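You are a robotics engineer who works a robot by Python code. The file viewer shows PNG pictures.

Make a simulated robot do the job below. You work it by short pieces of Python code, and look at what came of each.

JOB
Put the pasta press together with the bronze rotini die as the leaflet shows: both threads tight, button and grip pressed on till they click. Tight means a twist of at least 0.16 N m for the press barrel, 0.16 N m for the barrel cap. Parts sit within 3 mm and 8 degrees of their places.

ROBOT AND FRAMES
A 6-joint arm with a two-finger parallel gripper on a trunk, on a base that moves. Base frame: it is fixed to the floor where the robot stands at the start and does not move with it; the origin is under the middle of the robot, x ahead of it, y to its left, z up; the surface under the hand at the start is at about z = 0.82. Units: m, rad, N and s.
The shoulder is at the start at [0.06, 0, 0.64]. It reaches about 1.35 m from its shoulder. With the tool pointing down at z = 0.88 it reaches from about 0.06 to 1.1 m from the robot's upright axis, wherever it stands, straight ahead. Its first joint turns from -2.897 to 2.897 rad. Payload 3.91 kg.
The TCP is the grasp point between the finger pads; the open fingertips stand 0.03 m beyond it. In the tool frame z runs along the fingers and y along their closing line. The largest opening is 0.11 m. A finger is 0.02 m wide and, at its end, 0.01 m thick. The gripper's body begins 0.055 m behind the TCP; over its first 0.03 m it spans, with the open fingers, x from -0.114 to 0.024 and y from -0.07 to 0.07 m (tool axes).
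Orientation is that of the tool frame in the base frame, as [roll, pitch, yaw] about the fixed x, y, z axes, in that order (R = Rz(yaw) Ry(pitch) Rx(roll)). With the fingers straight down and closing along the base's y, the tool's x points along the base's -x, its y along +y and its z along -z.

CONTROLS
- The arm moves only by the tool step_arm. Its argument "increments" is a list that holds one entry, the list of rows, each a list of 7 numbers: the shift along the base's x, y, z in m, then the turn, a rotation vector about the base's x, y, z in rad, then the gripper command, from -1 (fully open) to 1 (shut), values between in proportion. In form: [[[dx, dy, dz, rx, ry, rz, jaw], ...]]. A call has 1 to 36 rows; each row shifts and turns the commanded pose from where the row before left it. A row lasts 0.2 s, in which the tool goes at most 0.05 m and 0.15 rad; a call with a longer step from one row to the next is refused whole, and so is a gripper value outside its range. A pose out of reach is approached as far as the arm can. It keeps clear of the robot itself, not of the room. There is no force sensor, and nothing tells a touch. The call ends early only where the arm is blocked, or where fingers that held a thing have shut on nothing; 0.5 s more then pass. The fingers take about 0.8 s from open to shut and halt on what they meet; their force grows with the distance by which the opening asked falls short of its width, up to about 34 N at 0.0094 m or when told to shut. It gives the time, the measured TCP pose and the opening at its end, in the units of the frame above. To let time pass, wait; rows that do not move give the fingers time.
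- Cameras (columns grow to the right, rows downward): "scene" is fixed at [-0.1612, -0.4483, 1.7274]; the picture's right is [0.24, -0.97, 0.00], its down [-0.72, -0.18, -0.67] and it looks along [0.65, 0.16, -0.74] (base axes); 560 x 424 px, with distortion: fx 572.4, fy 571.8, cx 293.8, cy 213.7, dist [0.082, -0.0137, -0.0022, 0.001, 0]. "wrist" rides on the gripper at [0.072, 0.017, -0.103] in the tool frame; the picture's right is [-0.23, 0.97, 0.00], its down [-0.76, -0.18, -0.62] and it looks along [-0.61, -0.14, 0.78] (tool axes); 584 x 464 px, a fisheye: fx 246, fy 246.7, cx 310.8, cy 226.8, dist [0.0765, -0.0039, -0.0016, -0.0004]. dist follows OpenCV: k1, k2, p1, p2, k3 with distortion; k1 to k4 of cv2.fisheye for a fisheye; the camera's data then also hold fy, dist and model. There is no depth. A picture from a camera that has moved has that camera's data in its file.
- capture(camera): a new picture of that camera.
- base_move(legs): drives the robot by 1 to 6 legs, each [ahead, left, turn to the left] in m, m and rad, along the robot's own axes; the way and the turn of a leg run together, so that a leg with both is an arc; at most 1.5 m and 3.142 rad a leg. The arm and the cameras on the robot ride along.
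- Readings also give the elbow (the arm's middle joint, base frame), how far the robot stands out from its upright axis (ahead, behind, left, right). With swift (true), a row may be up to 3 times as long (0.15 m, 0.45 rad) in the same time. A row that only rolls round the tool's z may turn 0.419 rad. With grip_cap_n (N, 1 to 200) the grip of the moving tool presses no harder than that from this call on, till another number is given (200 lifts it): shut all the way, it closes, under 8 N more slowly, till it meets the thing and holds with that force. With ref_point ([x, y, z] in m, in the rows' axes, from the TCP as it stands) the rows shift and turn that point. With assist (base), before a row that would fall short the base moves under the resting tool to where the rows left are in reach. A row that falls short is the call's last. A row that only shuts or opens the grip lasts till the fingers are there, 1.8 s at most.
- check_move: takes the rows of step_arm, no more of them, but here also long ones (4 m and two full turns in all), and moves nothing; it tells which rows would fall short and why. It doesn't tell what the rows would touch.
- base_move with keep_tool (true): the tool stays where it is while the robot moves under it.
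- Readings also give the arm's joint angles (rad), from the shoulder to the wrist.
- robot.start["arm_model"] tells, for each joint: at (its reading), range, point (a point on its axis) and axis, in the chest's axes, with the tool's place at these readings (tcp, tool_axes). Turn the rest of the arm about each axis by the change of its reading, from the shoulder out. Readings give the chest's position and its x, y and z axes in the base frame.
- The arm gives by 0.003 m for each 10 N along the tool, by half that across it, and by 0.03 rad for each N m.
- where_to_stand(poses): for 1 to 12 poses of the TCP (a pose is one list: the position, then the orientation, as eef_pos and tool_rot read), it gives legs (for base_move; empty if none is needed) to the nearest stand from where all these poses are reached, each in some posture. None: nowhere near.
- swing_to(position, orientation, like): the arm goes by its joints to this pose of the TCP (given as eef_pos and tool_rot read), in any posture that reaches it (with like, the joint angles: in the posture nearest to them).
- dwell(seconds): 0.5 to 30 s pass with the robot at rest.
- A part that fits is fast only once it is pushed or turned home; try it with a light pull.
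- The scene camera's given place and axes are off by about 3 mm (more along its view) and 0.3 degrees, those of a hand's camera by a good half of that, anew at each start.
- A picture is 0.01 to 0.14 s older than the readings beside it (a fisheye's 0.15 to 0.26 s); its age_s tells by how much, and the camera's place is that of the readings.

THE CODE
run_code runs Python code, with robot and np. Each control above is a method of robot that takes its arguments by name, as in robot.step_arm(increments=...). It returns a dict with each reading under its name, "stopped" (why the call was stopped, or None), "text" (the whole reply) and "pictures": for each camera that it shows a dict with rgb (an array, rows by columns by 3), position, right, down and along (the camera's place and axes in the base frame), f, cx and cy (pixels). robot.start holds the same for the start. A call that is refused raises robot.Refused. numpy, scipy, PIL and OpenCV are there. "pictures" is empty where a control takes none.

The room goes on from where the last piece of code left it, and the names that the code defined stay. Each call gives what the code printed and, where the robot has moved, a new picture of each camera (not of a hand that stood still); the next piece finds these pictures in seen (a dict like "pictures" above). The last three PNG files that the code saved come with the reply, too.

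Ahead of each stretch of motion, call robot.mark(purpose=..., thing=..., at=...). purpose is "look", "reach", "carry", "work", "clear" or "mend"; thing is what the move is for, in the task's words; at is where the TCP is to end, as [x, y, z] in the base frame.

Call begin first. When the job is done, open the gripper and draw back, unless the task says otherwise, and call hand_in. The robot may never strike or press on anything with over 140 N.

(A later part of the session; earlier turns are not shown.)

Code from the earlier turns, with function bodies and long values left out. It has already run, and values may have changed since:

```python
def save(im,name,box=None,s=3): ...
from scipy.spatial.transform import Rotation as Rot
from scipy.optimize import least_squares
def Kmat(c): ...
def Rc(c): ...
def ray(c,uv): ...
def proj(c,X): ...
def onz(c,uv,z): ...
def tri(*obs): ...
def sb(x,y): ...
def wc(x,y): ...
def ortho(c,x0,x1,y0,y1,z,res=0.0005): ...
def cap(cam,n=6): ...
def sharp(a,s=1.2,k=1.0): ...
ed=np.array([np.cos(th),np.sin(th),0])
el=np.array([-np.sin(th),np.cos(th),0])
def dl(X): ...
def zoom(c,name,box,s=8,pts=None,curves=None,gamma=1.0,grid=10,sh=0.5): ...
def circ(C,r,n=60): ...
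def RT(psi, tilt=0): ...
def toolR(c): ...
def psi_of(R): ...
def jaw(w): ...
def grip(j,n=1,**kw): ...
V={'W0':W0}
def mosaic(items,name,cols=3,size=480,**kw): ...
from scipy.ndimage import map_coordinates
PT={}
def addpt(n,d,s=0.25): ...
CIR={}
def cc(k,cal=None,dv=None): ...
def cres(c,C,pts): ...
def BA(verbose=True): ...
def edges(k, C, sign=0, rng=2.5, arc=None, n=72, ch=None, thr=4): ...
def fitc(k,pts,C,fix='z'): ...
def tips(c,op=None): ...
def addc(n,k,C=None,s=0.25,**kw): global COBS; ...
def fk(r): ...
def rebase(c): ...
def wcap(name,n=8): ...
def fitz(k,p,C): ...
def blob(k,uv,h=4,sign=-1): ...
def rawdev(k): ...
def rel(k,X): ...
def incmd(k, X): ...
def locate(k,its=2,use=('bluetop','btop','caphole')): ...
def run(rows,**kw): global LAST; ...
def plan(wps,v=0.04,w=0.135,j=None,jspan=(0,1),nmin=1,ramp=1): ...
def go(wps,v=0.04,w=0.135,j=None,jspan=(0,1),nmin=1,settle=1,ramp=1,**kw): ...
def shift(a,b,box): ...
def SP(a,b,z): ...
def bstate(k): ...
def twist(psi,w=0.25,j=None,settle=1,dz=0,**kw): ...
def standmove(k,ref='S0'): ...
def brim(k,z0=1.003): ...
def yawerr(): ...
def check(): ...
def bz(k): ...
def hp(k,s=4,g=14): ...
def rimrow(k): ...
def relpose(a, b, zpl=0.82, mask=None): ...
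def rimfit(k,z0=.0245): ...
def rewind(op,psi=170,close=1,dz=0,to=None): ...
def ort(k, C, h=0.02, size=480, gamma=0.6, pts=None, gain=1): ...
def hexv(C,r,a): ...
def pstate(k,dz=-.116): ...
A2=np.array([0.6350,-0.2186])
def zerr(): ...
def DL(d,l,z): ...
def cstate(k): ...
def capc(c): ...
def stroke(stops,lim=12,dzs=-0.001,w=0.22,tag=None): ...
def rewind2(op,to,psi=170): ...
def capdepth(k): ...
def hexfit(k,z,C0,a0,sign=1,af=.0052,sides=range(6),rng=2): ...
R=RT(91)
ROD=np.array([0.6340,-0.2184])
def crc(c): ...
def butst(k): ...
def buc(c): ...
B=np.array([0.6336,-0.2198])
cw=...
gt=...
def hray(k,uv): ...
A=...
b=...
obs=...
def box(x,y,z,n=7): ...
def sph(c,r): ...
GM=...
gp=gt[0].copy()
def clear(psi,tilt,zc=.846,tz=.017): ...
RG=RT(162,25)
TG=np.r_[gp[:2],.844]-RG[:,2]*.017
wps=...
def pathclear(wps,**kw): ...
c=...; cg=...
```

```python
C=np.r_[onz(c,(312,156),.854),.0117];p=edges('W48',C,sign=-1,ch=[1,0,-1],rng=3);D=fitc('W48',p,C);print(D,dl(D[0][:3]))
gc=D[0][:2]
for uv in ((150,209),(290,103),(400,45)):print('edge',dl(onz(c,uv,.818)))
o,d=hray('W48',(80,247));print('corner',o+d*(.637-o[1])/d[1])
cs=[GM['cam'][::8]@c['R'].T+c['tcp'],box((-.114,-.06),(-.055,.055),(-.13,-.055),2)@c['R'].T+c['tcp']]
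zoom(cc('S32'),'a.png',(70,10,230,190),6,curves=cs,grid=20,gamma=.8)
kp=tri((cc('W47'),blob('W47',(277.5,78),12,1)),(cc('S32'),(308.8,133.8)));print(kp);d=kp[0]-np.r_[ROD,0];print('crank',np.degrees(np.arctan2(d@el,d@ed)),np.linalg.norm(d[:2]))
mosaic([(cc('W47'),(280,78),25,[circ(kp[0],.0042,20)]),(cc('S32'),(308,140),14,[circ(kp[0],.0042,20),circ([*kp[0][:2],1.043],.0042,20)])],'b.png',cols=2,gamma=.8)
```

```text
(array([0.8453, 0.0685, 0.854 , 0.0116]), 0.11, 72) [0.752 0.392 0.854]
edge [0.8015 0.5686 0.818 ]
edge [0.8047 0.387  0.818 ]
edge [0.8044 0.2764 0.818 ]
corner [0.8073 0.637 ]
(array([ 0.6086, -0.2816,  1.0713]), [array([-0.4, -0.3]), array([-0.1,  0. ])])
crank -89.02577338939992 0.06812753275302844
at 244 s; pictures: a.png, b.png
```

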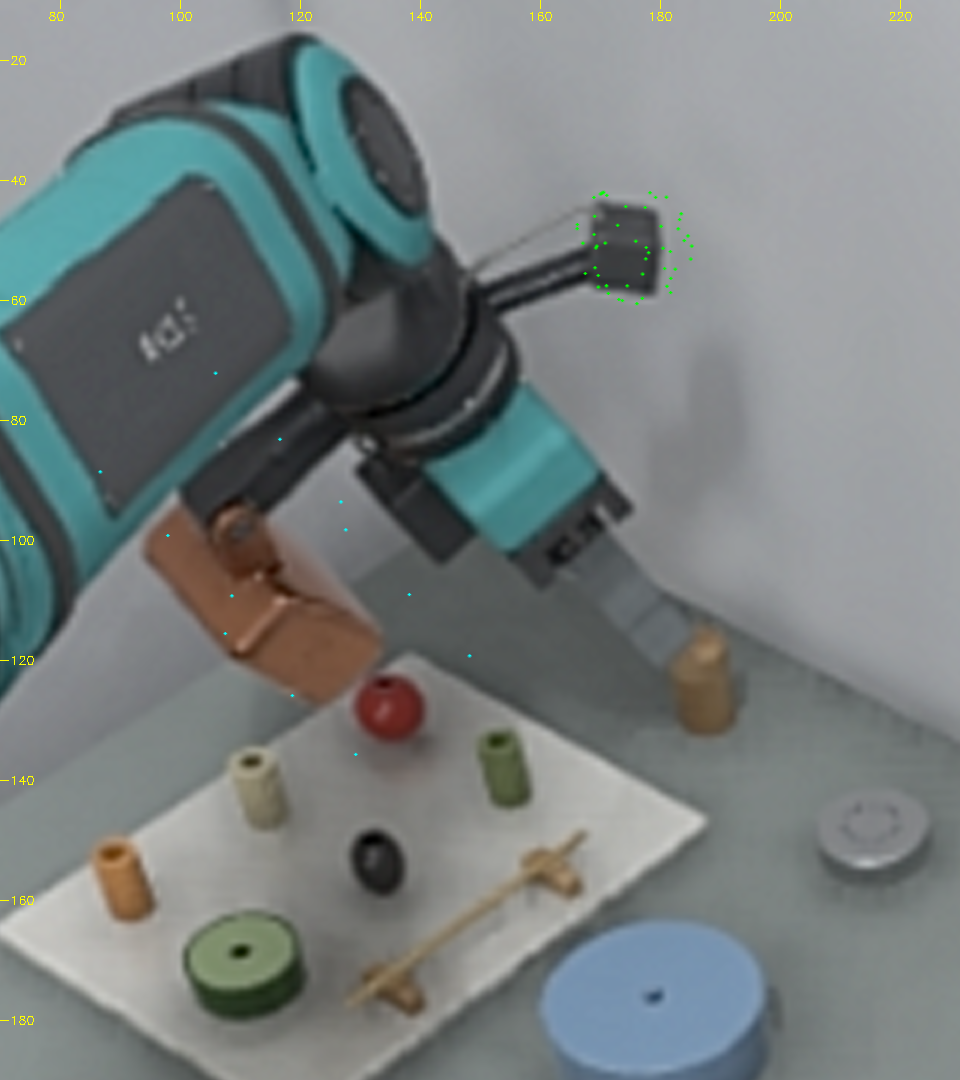

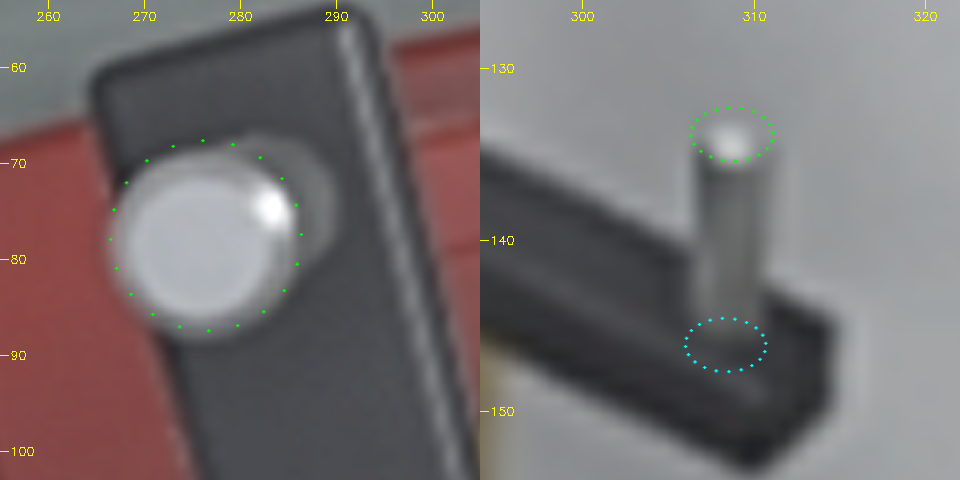

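```python
TG=np.r_[gc,.844]-RG[:,2]*.017
go([(TG-RG[:,2]*.035,RG),(TG,RG)],v=0.012,j=jaw(0.038),settle=0)
grip(1,3)
wcap('W49',12);V['S33']=cap('scene',12);c=cc('W49')
def gst(k):
    c=cc(k);C=np.r_[c['tcp']+c['R'][:,2]*.017+[0,0,.010],.0116];p=edges(k,C,sign=-1,ch=[1,0,-1],rng=4);D=fitc(k,p,C);print('grip offset',D[0][:2]-C[:2],'in tool',rel(k,D[0][:3]),D);return D[0],p
g0,p=gst('W49')
mosaic([(c,(312,190),45,[circ(g0[:3],.0116),circ([*g0[:2],.818],.0116)],p),(cc('S33'),(165,125),50)],'b.png',cols=2,gamma=.8,size=640)
```

```text
t 245.5 cmd [0.8399 0.0732 0.8594] psi 162 e [-0.3 -0.4 -1.2] [-1.8  0.   0.7] rot [-1.2 -0.6  1.2] [-2.8 -1.1  1.2] fk [-2.3 -0.8  2.4] [-0.5 -6.   1.7] open 0.0388 q7 -2.047 chest [0.0041, 0.0006]
t 246.5 cmd [0.8399 0.0732 0.8594] psi 162 e [-0.4 -0.7 -0.4] [ 0.1  0.7 -0.9] rot [-1.8 -1.1  1.9] [-2.8 -1.1  1.2] fk [-1.5 -0.9  1.9] [-1.  -4.3  0.9] open 0.0216 q7 -2.047 chest [0.0041, 0.0005]
grip offset [-0.0007  0.0011] in tool [ 0.0031 -0.0003  0.0074] (array([0.8446, 0.0696, 0.854 , 0.0117]), 0.18, 66)
at 247 s; pictures: scene, wrist, b.png
```

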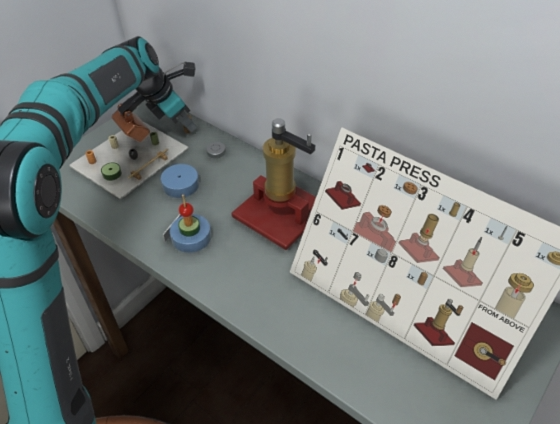

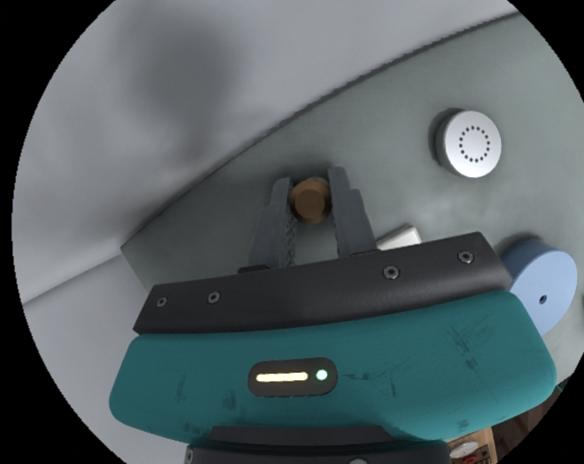

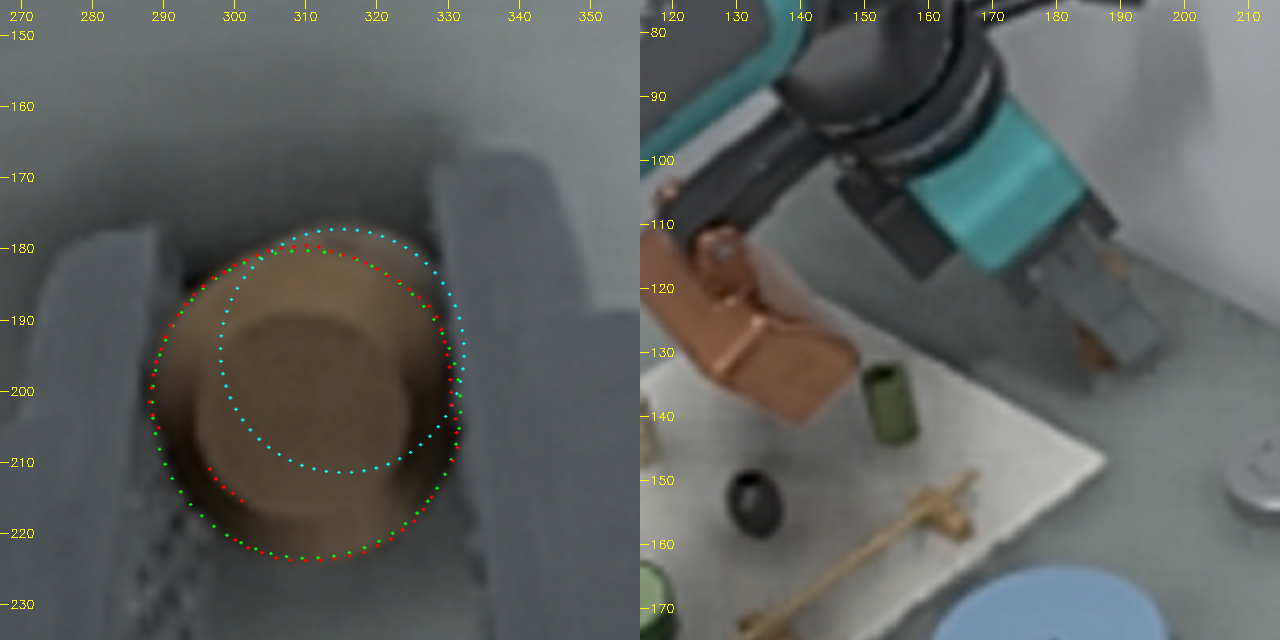

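```python
GB=rel('W49',np.r_[g0[:2],.818]);RP=RT(156,25);KP=kp[0].copy()
def tgt(z,xy=None): return np.r_[KP[:2] if xy is None else xy,z]-RP@GB
wps=[(TG+[0,0,.03]-ed*.004,RG),(DL(.70,.37,1.0),RG),(DL(.665,.20,1.14),RT(160,25)),(tgt(1.10)+el*.04,RP),(tgt(1.09),RP),(tgt(1.076),RP)]
if pathclear(wps,ramp=3,v=.036)>0.012:
    robot.mark(purpose='carry',thing='grip',at=tgt(1.044).tolist())
    go(wps,ramp=3,v=.036,settle=2)
    wcap('W50',12);V['S34']=cap('scene',16);c=cc('W50');g1,p=gst('W50');print(shift('W49','W50',(292,178,328,224)))
    def grc(c): b=c['tcp']+c['R']@GB;return [circ(b+[0,0,.036],.0116),circ(b,.0116),circ(KP,.0042,20),circ([*ROD,1.0645],.009),circ([*KP[:2],1.044],.0042,20)]
    mosaic([(c,(270,205),85,grc(c)),(cc('S34'),(300,130),32,grc(c)),(c,(270,205),85),(cc('S34'),(300,130),32)],'b.png',cols=2,gamma=.7,size=680,grid=20)
```

```text
rows 20 wall 0.016 leaflet 0.040 every row is in reach
t 251.7 cmd [ 0.6042 -0.2775  1.1174] psi 156 e [-0.7 -2.4  1.1] [-0.  -2.1  0.8] rot [ 2.4 -1.5  1.3] [ 3.9 -0.8  0.1] fk [-2.2 -2.1  1.1] [ 2.2 -2.5  0.3] open 0.0216 q7 -2.716 chest [0.0024, -0.0006]
grip offset [-0.      0.0006] in tool [ 0.0038 -0.0004  0.0077] (array([ 0.6091, -0.2821,  1.112 ,  0.0113]), 0.35, 44)
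(array([-0.11, -0.14]), 0.8)
at 252 s; pictures: scene, wrist, b.png
```

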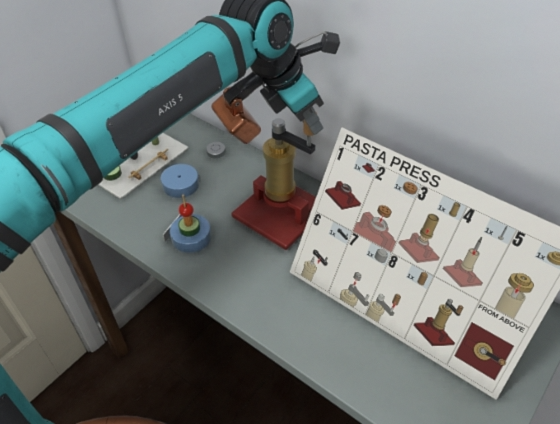

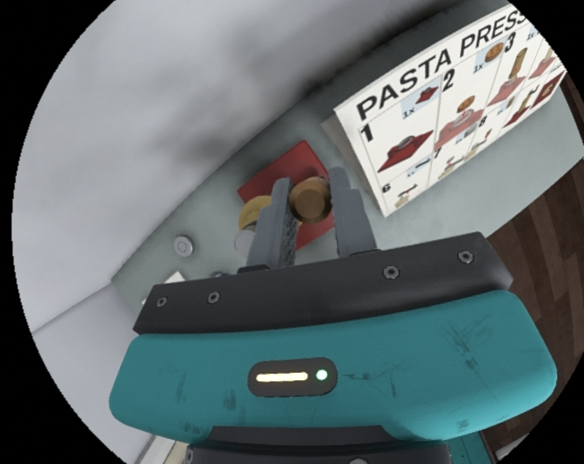

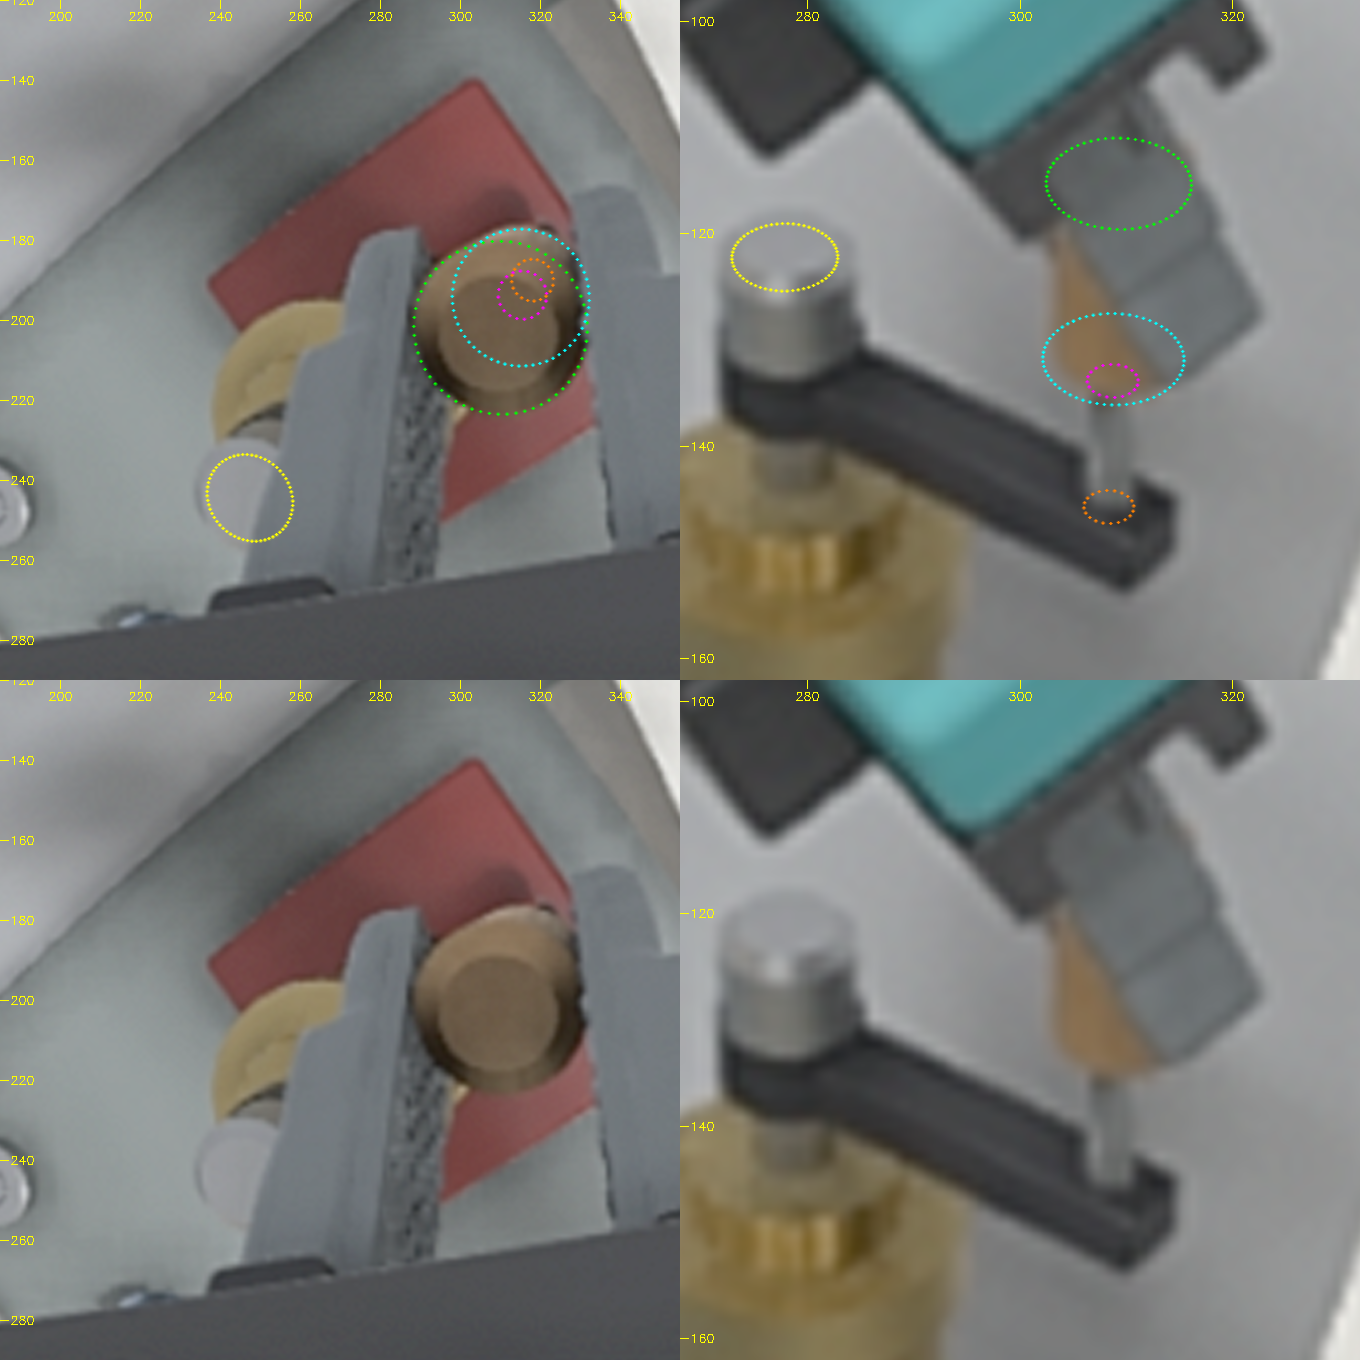

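```python
Cb=np.r_[ROD,1.0615,.0117]
pb=edges('W50',np.r_[ROD+[.0008,.0008],1.0615,.0117],rng=2.5,arc=(-30,130));print('button W50',fitc('W50',pb,Cb,'zr'),fitc('W50',pb,Cb))
Cc=np.r_[A2,1.008,.031];pc=edges('W50',Cc,sign=-1,ch=[0,1,-1],rng=3,arc=(40,150));print('cap W50',fitc('W50',pc,Cc,'zr'),fitc('W50',pc,Cc))
pc2=edges('W50',Cc,sign=-1,ch=[0,1,-1],rng=3,arc=(210,320));print('cap W50',fitc('W50',pc2,Cc,'zr'),fitc('W50',pc2,Cc))
pb2=edges('W50',np.r_[ROD+[.0008,.0008],1.0615,.0117],rng=2.5,arc=(-130,30));print('button W50',fitc('W50',pb2,Cb,'zr'),fitc('W50',pb2,Cb))
p=edges('W47',Cb,sign=-1,rng=3,arc=(130,230));print('button W47',fitc('W47',p,Cb,'zr'))
p=edges('W47',Cc,sign=-1,ch=[0,1,-1],rng=3,arc=(60,120,240,300));print('cap W47',fitc('W47',p,Cc))
print('pin W47',onz(cc('W47'),(275.7,78.3),1.0713))
for k,rows_ in (('S34',(128,132)),('S32',(137,141)),('S34',(137,141))):
    print(k,np.round((V[k]['rgbf'][rows_[0]:rows_[1],299:315,2]).mean(0)).astype(int))
mosaic([(c,(255,225),36,[circ(Cb[:3],Cb[3]),circ(Cc[:3],Cc[3])],np.r_[pb2,pc2]),(c,(312,200),30),(cc('S34'),(309,133),14,grc(c))],'b.png',cols=3,gamma=.7,size=500,grid=5)
```

```text
button W50 (array([ 0.6351, -0.2172,  1.0615,  0.0117]), 0.37, 10) (array([ 0.636 , -0.2112,  1.0615,  0.0066]), 0.15, 10)
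cap W50 (array([ 0.635 , -0.2186,  1.008 ,  0.031 ]), nan, 0) (array([ 0.635 , -0.2186,  1.008 ,  0.031 ]), nan, 0)
cap W50 (array([ 0.634 , -0.2202,  1.008 ,  0.031 ]), 0.09, 21) (array([ 0.6345, -0.2203,  1.008 ,  0.0305]), 0.11, 21)
button W50 (array([ 0.635 , -0.2176,  1.0615,  0.0117]), 0.19, 27) (array([ 0.6345, -0.2176,  1.0615,  0.0121]), 0.21, 27)
button W47 (array([ 0.6352, -0.2173,  1.0615,  0.0117]), 0.15, 17)
cap W47 (array([ 0.6339, -0.22  ,  1.008 ,  0.0307]), 0.05, 24)
pin W47 [ 0.609  -0.2815  1.0713]
S34 [107 106 104  98  78  59  52  50  50  50  53  61  72  80  83  83]
S32 [ 60  67  75  87  96 107 117 121  85  81  87  91 117 137 139 139]
S34 [ 46  51  58  66  70  76  81  86  77  73  78  82  93  98 101 102]
at 252 s; pictures: b.png
```

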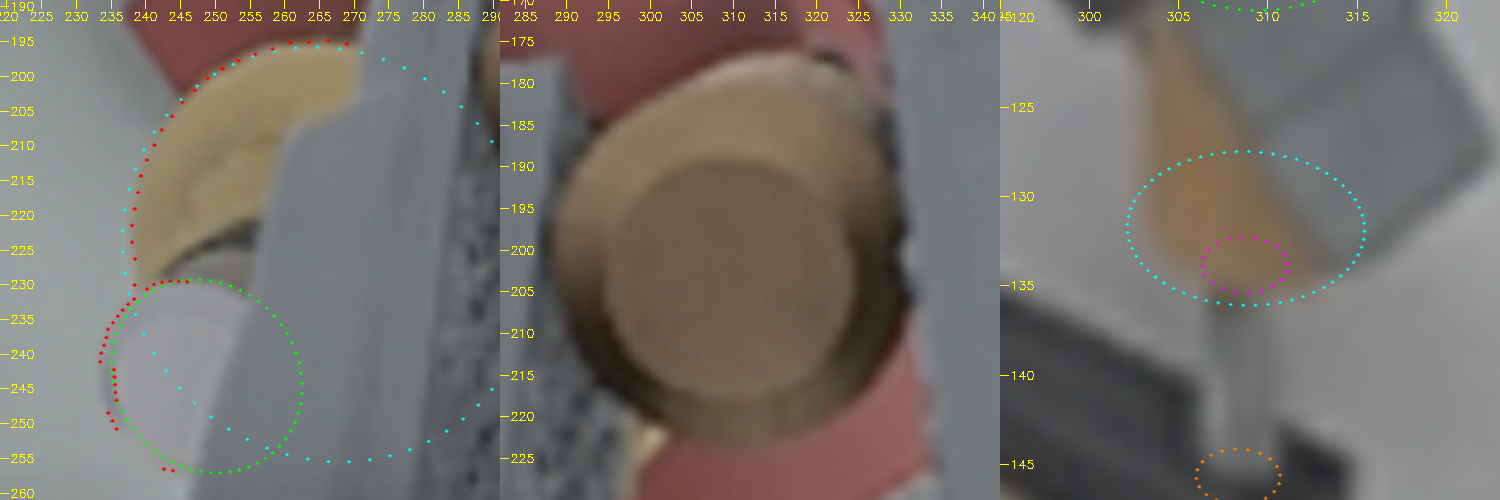

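```python
K2=np.array([0.6087,-0.2811])
go([(tgt(1.0735,K2),RP),(tgt(1.065,K2),RP)],v=0.004,settle=0)
if zerr()<0.0028: go([(tgt(1.049,K2),RP)],v=0.005,settle=1)
wcap('W51',12);V['S35']=cap('scene',16);c=cc('W51');print(shift('W50','W51',(292,178,328,224)),shift('S34','S35',(288,138,318,157)))
mosaic([(c,(290,205),60),(cc('S35'),(300,135),28,grc(c))],'b.png',cols=2,gamma=.7,size=680,grid=10)
```

```text
t 252.8 cmd [ 0.6044 -0.277   1.1064] psi 156 e [ 0.9 -2.1  1. ] [-0.1 -0.7  0. ] rot [-0.3 -0.8 -0.9] [-0.2 -0.7 -2.3] fk [-1.5 -1.3  0.8] [ 0.4 -3.1 -0.4] open 0.0216 q7 -2.707 chest [0.0022, -0.0007]
t 254.3 cmd [ 0.6044 -0.277   1.0904] psi 156 e [-2.6 -1.6  7.1] [-2.8 -1.3  8.7] rot [-11.8  -2.9  -2. ] [-11.7  -1.6  -1.7] fk [-6.4 -1.8 10.7] [-13.   -4.4  -2.9] open 0.022 q7 -2.697 chest [0.0009, -0.0006]
(array([-0.34, -0.03]), 0.75) (array([0.75, 3.99]), 0.8)
at 254 s; pictures: scene, wrist, b.png
```

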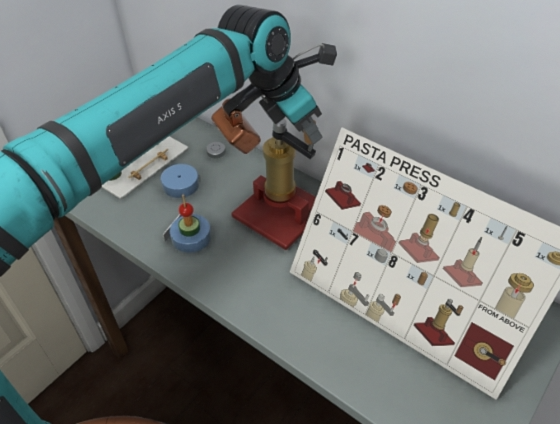

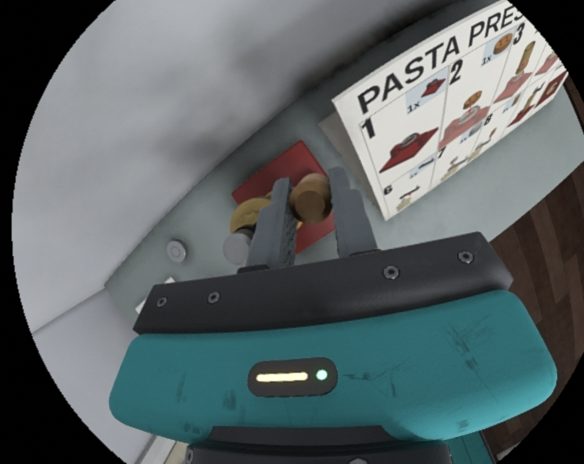

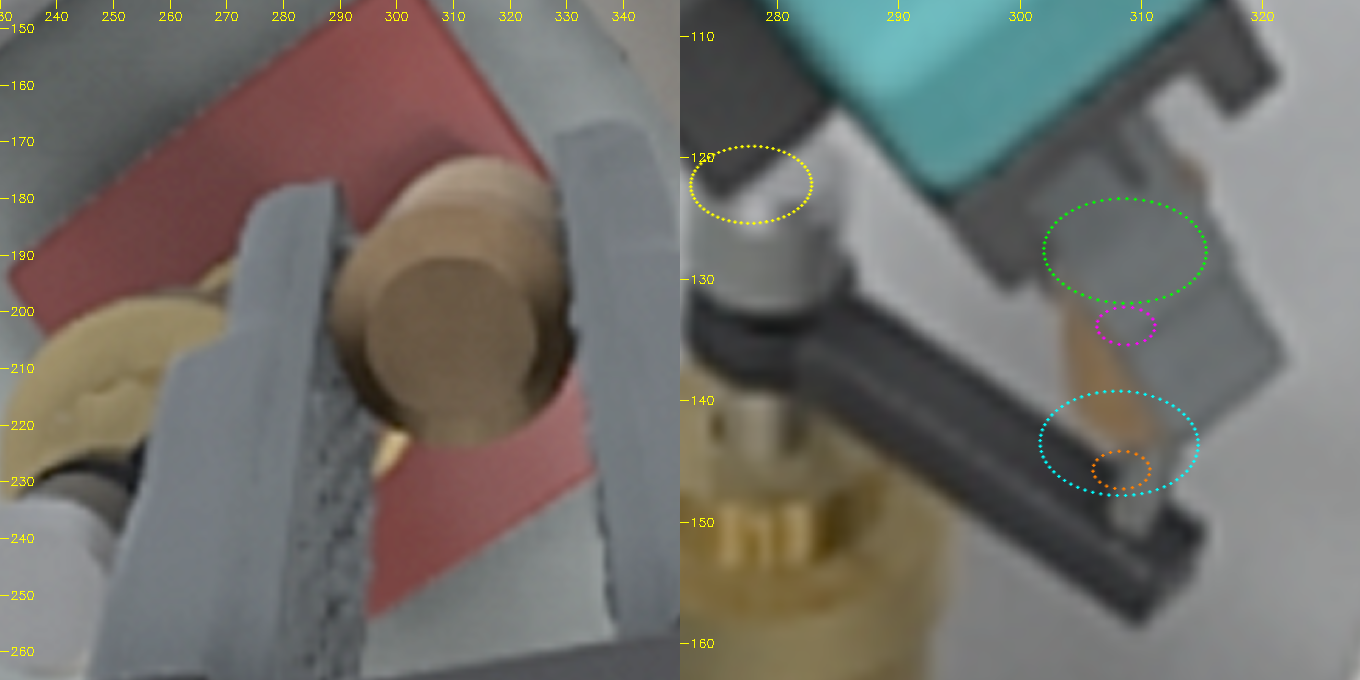

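```python
robot.mark(purpose='mend',thing='grip',at=tgt(1.088,K2).tolist())
go([(tgt(1.088,K2),RP)],v=0.009,settle=2)
wcap('W52',12);V['S36']=cap('scene',16);c=cc('W52');print(shift('W51','W52',(292,170,328,224)),shift('S32','S36',(288,138,318,157)));standmove('S36')
mosaic([(cc('W50'),(285,205),60),(cc('W51'),(285,205),60),(c,(285,205),60),(cc('S32'),(297,130),30),(cc('S35'),(297,130),30),(cc('S36'),(297,130),30,grc(c))],'b.png',cols=3,gamma=.7,size=520,grid=10)
```

```text
t 255.9 cmd [ 0.6044 -0.277   1.1294] psi 156 e [-0.7 -1.4 -0.4] [ 0.4 -0.9  0.3] rot [ 2.4 -1.8  0.4] [ 4.5 -1.4  1.5] fk [-4.  -1.6  1.2] [ 3.5 -4.2 -0.2] open 0.022 q7 -2.717 chest [0.0024, -0.0007]
(array([-0.98, -1.13]), 0.74) (array([0.74, 0.15]), 0.96)
stand shift (array([-0.04,  0.  ]), 0.98) (array([-0.01,  0.02]), 0.99)
at 256 s; pictures: scene, wrist, b.png
```

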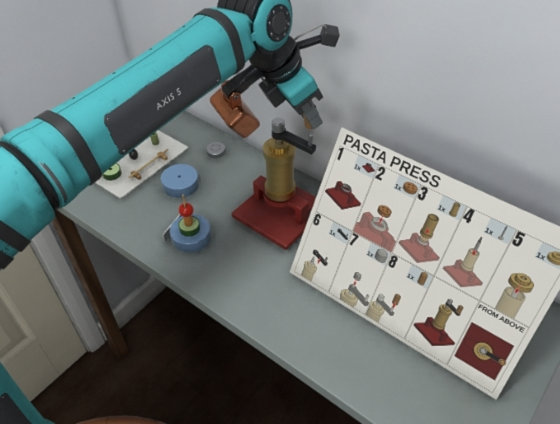

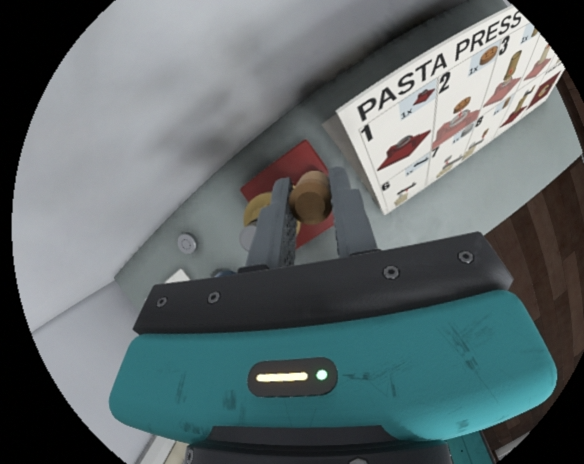

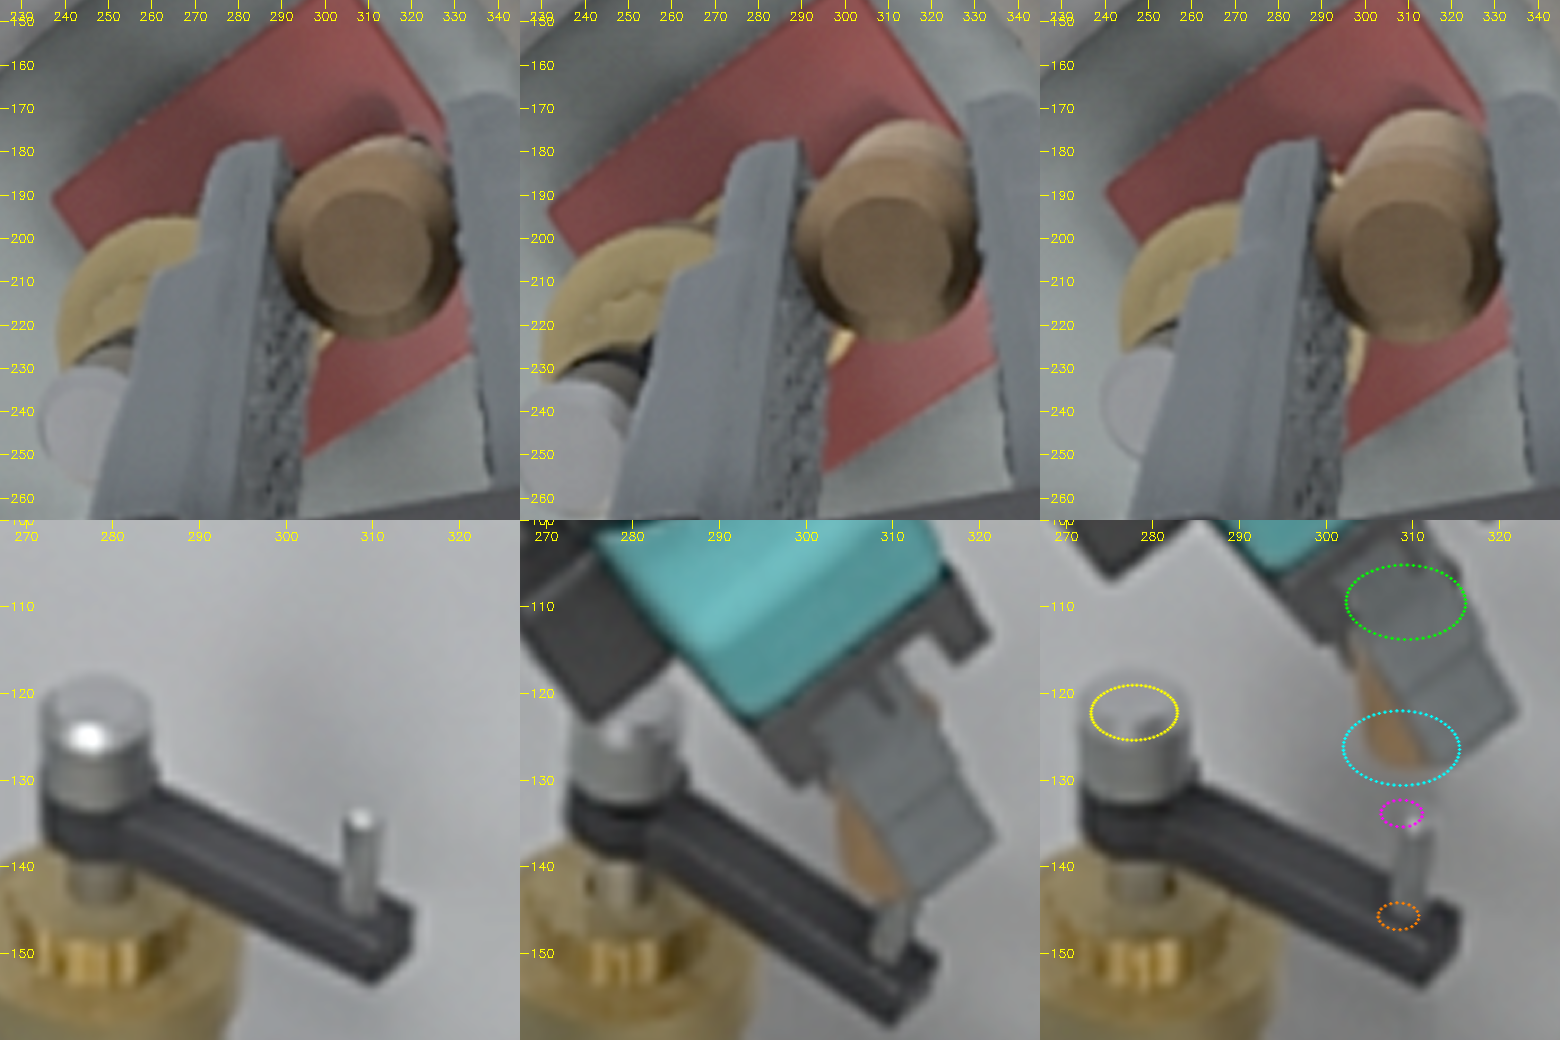

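```python
def radial(k,cen,r0,angs,rng=2.5,sign=0,ch=None):
    im=V[k]['rgbf'];out=[]
    for a in np.radians(angs):
        n=np.array([np.sin(a),-np.cos(a)]);s=np.arange(r0-rng-.5,r0+rng+.51,.1);pp=np.array(cen)+s[:,None]*n
        pr=np.stack([map_coordinates(im[...,i],[pp[:,1],pp[:,0]],order=3) for i in range(3)],-1);g=pr[10:]-pr[:-10]
        g=np.linalg.norm(g,axis=1) if sign==0 else sign*g@np.array(ch);i=g.argmax()
        if 0<i<len(g)-1:out.append(pp[i+5])
    return np.array(out)
def fit2(p,cen,r):
    q=least_squares(lambda x:np.linalg.norm(p-x[:2],axis=1)-x[2],[*cen,r],loss='soft_l1',f_scale=.15);return q.x
it=[];GE={}
for k,tc,bc in (('W49',(309.5,203.3),(315,193)),('W50',(309.5,203.3),(315,193)),('W52',(309.7,205.7),(314.5,186.5))):
    pt=radial(k,tc,14.5,range(0,360,8),rng=1.5);ps=radial(k,(tc[0]+.3,tc[1]-1.7),21.3,range(120,300,6),rng=1.8)
    pb=radial(k,bc,16.5,range(-15 if k!='W52' else -50,45,5),rng=2)
    GE[k]=(pt,ps,pb);print(k,fit2(pt,tc,14.5),fit2(ps,tc,21),fit2(pb,bc,16.5));it.append((V[k],(312,197),32,None,np.r_[pt,ps,pb]))
it+=[(V['S28'],(187,123),13),(V['S34'],(311,128),13),(V['S36'],(311,123),13)]
mosaic(it,'a.png',gamma=.8,grid=5,size=500)
# crank end corners relative to its pin, from W47
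c7=cc('W47');pk=onz(c7,(275.7,78.3),1.0705)
for uv in ((263.8,60.5),(292,52.8)): print('corner',dl(onz(c7,uv,1.043)-pk))
print('W50 corner',dl(onz(cc('W50'),(321.5,175.8),1.043)-KP))
```

```text
W49 [309.3833 203.4321  14.7538] [310.3224 202.0371  21.7937] [315.1613 194.9272  18.3737]
W50 [309.4085 203.4246  14.7263] [310.2774 201.5658  21.992 ] [315.0824 193.1292  16.6974]
W52 [309.5808 205.6735  14.6689] [310.523 201.858  22.317] [313.9568 187.3599  17.0913]
corner [ 0.0075 -0.0092 -0.0275]
corner [-0.0076 -0.0094 -0.0275]
W50 corner [ 0.0075 -0.0088 -0.0283]
at 256 s; pictures: a.png
```

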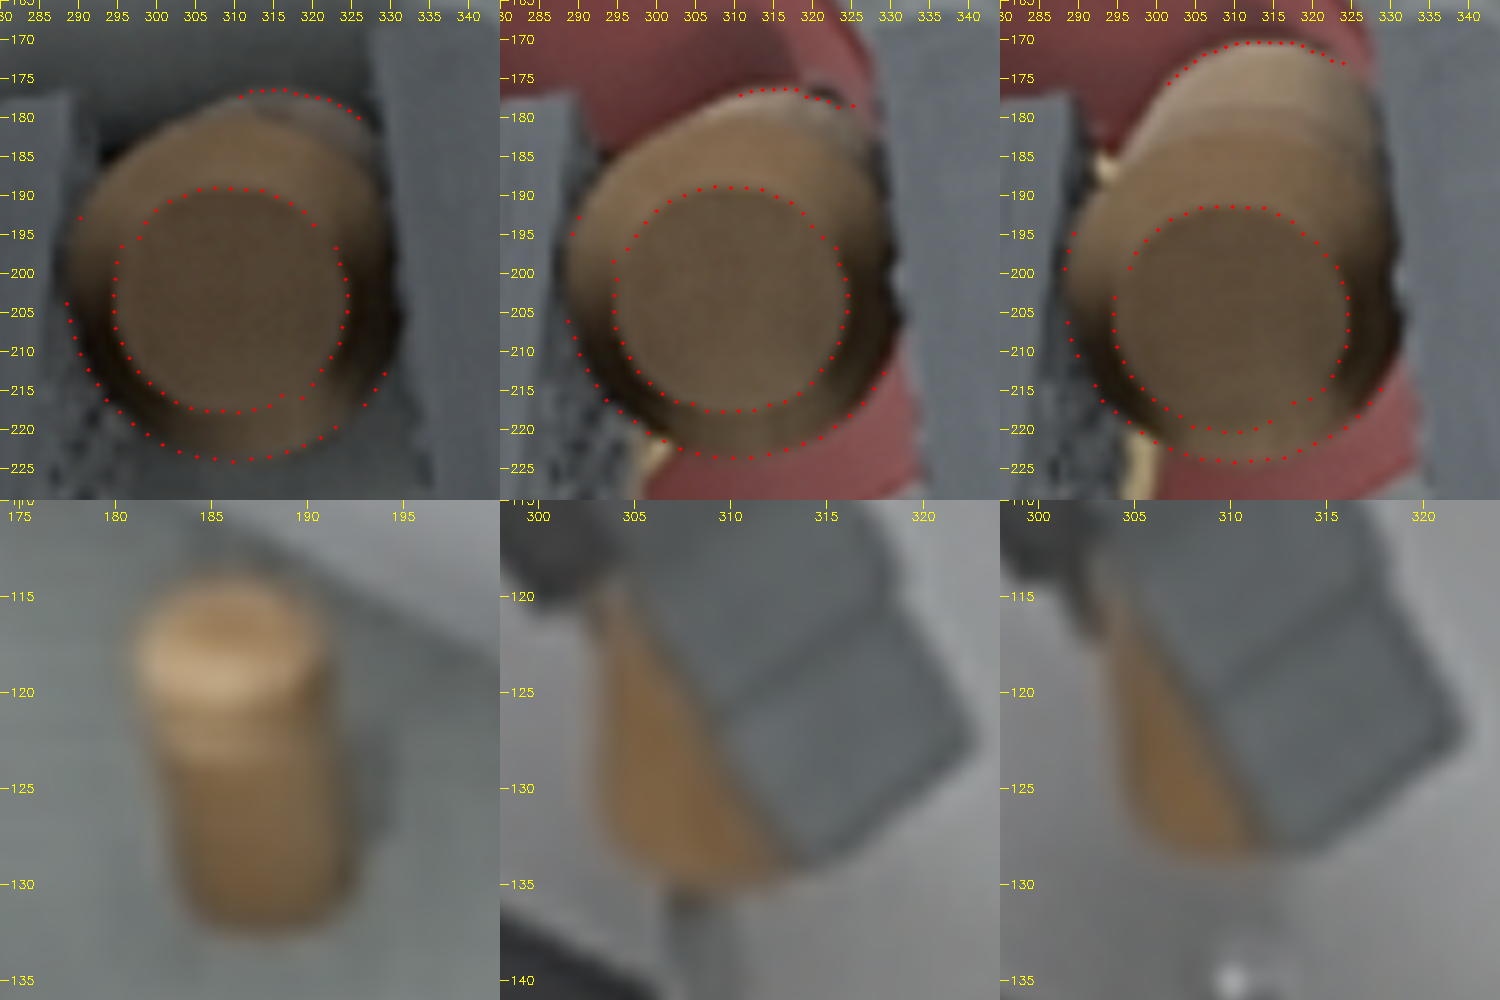

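```python
def circ3(C,ax,r,n=180):
    ax=ax/np.linalg.norm(ax);u=np.cross(ax,[1,0,0]);u/=np.linalg.norm(u);v=np.cross(ax,u);t=np.linspace(0,2*np.pi,n);return C+r*(np.cos(t)[:,None]*u+np.sin(t)[:,None]*v)
def pdist(p,q):
    a=q[:-1];d=q[1:]-a;t=np.clip(((p[:,None]-a)*d).sum(2)/(d*d).sum(1),0,1);e=p[:,None]-(a+t[...,None]*d);i=np.linalg.norm(e,axis=2).argmin(1);e=e[np.arange(len(p)),i];d=d[i]
    return (e[:,0]*d[:,1]-e[:,1]*d[:,0])/np.linalg.norm(d,axis=1)
def gfit(k,ed_,dims=None,zb=None):
    c=cc(k);b0=c['tcp']+c['R']@GB
    def un(x): 
        ax=np.array([x[3],x[4],1.]);ax/=np.linalg.norm(ax);return b0+x[:3],ax
    def f(x):
        b,ax=un(x);r=x[5:8] if dims is None else dims
        return np.r_[pdist(ed_[0],proj(c,circ3(b+ax*.0405,ax,r[0]))),pdist(ed_[1],proj(c,circ3(b+ax*.036,ax,r[1]))),pdist(ed_[2],proj(c,circ3(b,ax,r[2]))),(x[2]-(zb or 0))*3e3,(x[7]-x[6])*1e4,(x[5:8]-[.0076,.0116,.0116])]
    r=least_squares(f,np.r_[np.zeros(5),.0076,.0116,.0116],loss='soft_l1',f_scale=.2,x_scale=1e-3,diff_step=None);b,ax=un(r.x)
    print(k,'bottom',b,'axis',ax,'dims',r.x[5:],'tool',rel(k,b),c['R'].T@ax,np.median(np.abs(r.fun)));return rel(k,b),c['R'].T@ax,r.x[5:]
_,_,dm=gfit('W50',GE['W50']);gfit('W49',GE['W49'])
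GB2,GA2,dm2=gfit('W52',GE['W52'],zb=.001)
gfit('W50',GE['W50'],dims=[.0076,.0116,.0112]);GB2,GA2,_=gfit('W52',GE['W52'],dims=[.0076,.0116,.0112],zb=.001)
print('lean',np.degrees(np.arctan2(GA2[0],-GA2[2])))
print('pin shifts',shift('S32','S36',(304,130,313,138)),shift('S32','S36',(304,141,317,156)),shift('S32','S36',(270,130,288,141)))
mosaic([(cc('S32'),(309,143),14),(cc('S36'),(309,143),14)],'a.png',cols=2,gamma=.8,grid=5,size=560)
```

```text
W50 bottom [ 0.609  -0.2818  1.076 ] axis [-0.0152  0.0061  0.9999] dims [0.0076 0.0117 0.0117] tool [-0.0117 -0.0005  0.0403] [ 0.4091  0.007  -0.9124] 0.10772231373683254
W49 bottom [0.8446 0.0692 0.818 ] axis [-0.0052  0.0092  0.9999] dims [0.0076 0.0117 0.0117] tool [-0.0119 -0.0001  0.0402] [ 0.4136 -0.0036 -0.9105] 0.13969530704302066
W52 bottom [ 0.6115 -0.2847  1.089 ] axis [-0.0908  0.1118  0.9896] dims [0.0077 0.0118 0.0118] tool [-0.0075  0.0001  0.0411] [ 0.288  -0.0101 -0.9576] 0.10735923297346961
W50 bottom [ 0.6092 -0.2823  1.0762] axis [-0.0195  0.0176  0.9997] dims [0.0076 0.0116 0.0116] tool [-0.0112 -0.0003  0.0402] [ 0.3988  0.0023 -0.9171] 0.1389195931610867
W52 bottom [ 0.6118 -0.2852  1.0905] axis [-0.0982  0.1187  0.9881] dims [0.0076 0.0116 0.0116] tool [-0.0064  0.0002  0.04  ] [ 0.2782 -0.0094 -0.9605] 0.11097691034410119
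lean 16.155876995260865
pin shifts (array([1.66, 0.96]), 0.87) (array([0.77, 0.19]), 0.98) (array([-0.06, -0.4 ]), 0.96)
at 256 s; pictures: a.png
```

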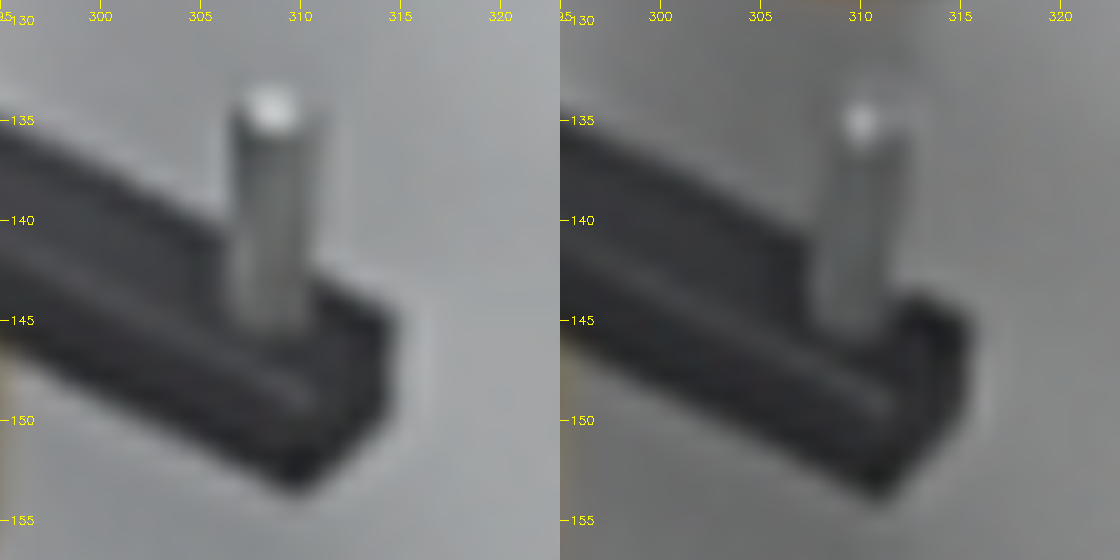

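```python
V['S36']=cap('scene',30)
mosaic([(cc(k),(280,130),15) for k in ('S28','S32','S34','S35','S36')]+[(cc('S28'),(309,143),15)],'a.png',cols=3,gamma=.8,grid=5,size=500)
for k in ('S32','S34','S35','S36'):
    print(k,np.round(V[k]['rgbf'][114:143,276:280].mean((1,2))).astype(int))
print(shift('S34','S36',(269,114,287,128)),shift('S34','S35',(269,122,287,131)))
```

```text
S32 [156 156 156 155 142 134 134 134 132 140 198 223 197 121  88  87  87  87
  87  77  41  33  35  35  34  39  63  72  70]
S34 [142 144 144 144 132 125 125 125 125 125 121 121 112  89  81  81  81  81
  81  70  34  27  28  28  27  33  57  64  62]
S35 [ 37  37  38  39  39  39  39  46  67  94 117 119 104  87  84  83  83  82
  72  32  21  27  27  25  25  46  83  84  80]
S36 [143 144 143 136 126 125 126 126 126 117 106 103  87  78  78  77  77  78
  74  32  24  28  28  27  25  36  69  71  68]
(array([-0.45, -0.91]), 0.9) (array([1.26, 0.36]), 0.87)
at 256 s; pictures: a.png
```

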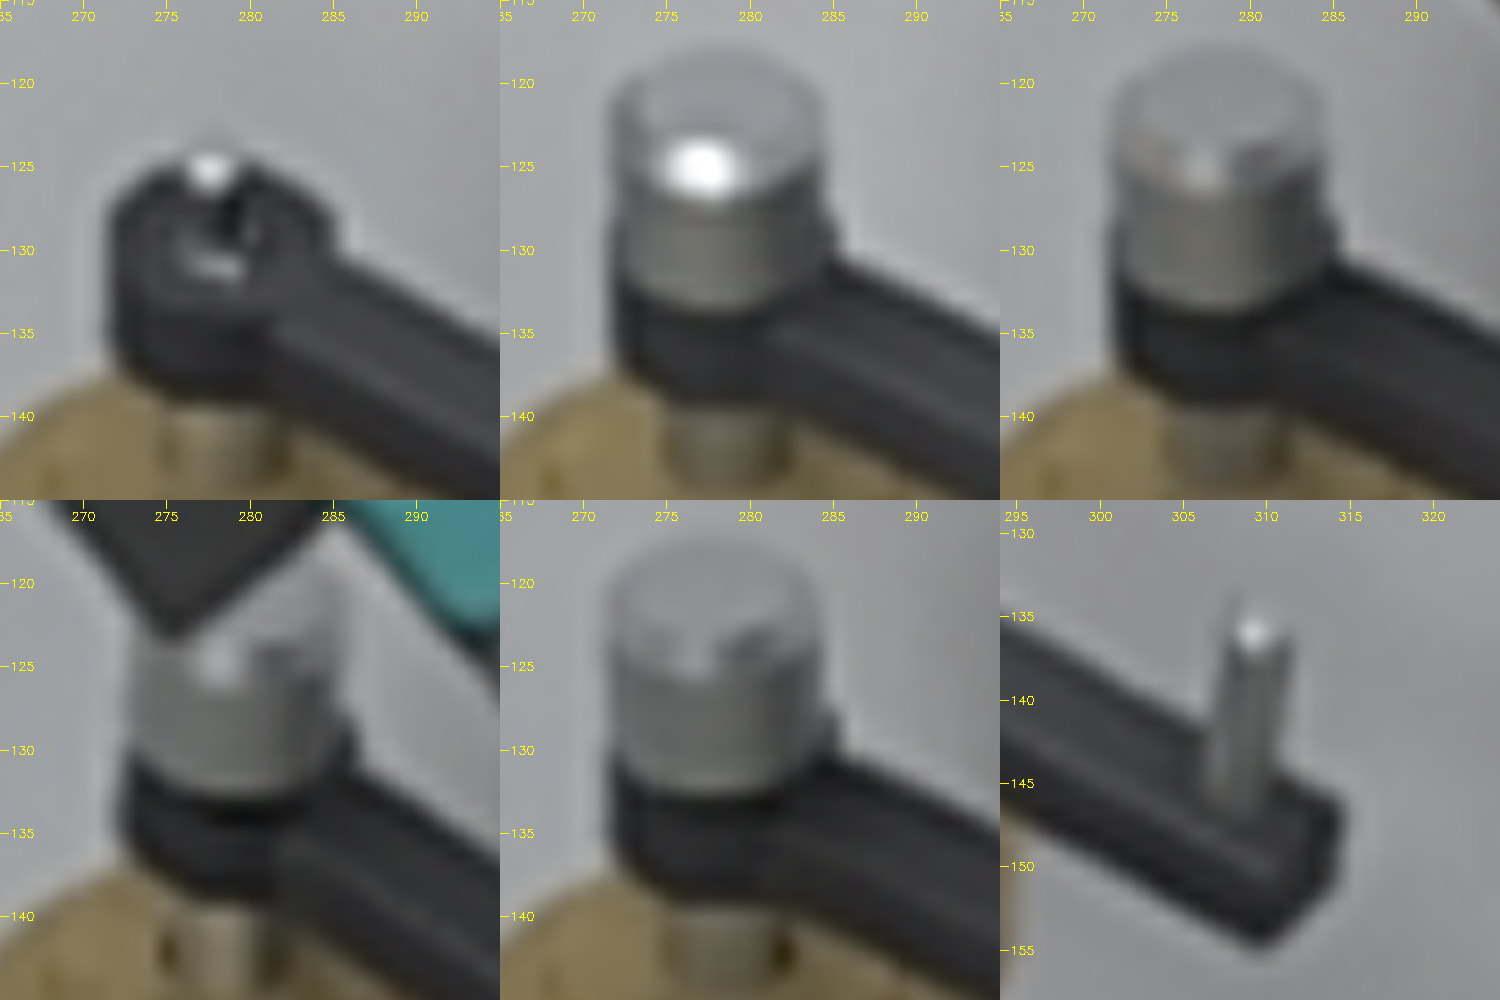

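```python
for z in (1.064,1.0665,1.069):
    X=onz(cc('S36'),(310.5,134.5),z);d=X-np.r_[ROD,z];print(X,np.linalg.norm(d),np.degrees(np.arctan2(d@el,d@ed)))
K3=onz(cc('S36'),(310.5,134.5),1.0675)
u=K3-np.r_[ROD,K3[2]];u/=np.linalg.norm(u);PA=np.array([0,0,1.])+u*0.052;PA/=np.linalg.norm(PA)
GB2=np.array([-0.0072,0.0001,0.0408]);GA2=np.array([.285,-.008,-.958]);GA2/=np.linalg.norm(GA2)
a=RP@GA2;R3=Rot.from_rotvec(np.cross(a,PA)/np.linalg.norm(np.cross(a,PA))*np.arccos(a@PA)).as_matrix()@RP
def tg3(h,K=None): return (K3 if K is None else K)+PA*h-R3@GB2
wps=[(tg3(.012),R3),(tg3(.004),R3)]
if pathclear(wps,v=.008,w=.05)>0.012:
    go(wps,v=.008,w=.05,settle=2)
    wcap('W53',16);V['S37']=cap('scene',24);c=cc('W53')
    def grc(c):
        b=c['tcp']+c['R']@GB2;ax=c['R']@GA2;w=np.cross([0,0,1],u);e=K3-PA*.0275+u*.0093
        return [circ3(b+ax*.036,ax,.0116,50),circ3(b,ax,.0116,50),circ3(K3,PA,.0042,20),np.array([e+w*.0075-u*s+[0,0,.052*(s-.0093)] for s in np.linspace(0,.03,16)]+[e+w*s for s in np.linspace(-.0075,.0075,8)])]
    mosaic([(c,(312,185),40,grc(c)),(cc('S37'),(309,135),20,grc(c)),(c,(312,185),40),(cc('S37'),(309,135),20)],'b.png',cols=2,gamma=.7,size=680,grid=5)
```

```text
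[ 0.6161 -0.2833  1.064 ] 0.06732106744227434 -82.52117261009498
[ 0.6132 -0.2839  1.0665] 0.06874254938666907 -84.7265457735929
[ 0.6103 -0.2845  1.069 ] 0.07026167077685098 -86.83957650246735
rows 6 wall 0.076 leaflet 0.033 every row is in reach
t 257.6 cmd [ 0.6079 -0.2831  1.1127] psi 155 e [-0.3 -2.   0.5] [ 0.3 -1.1  1. ] rot [ 1.9 -1.9  3.4] [ 2.6 -4.1  1.5] fk [-3.5 -2.3  1.1] [ 2.7 -5.1  1.9] open 0.022 q7 -2.784 chest [0.0026, -0.0008]
at 258 s; pictures: scene, wrist, b.png
```

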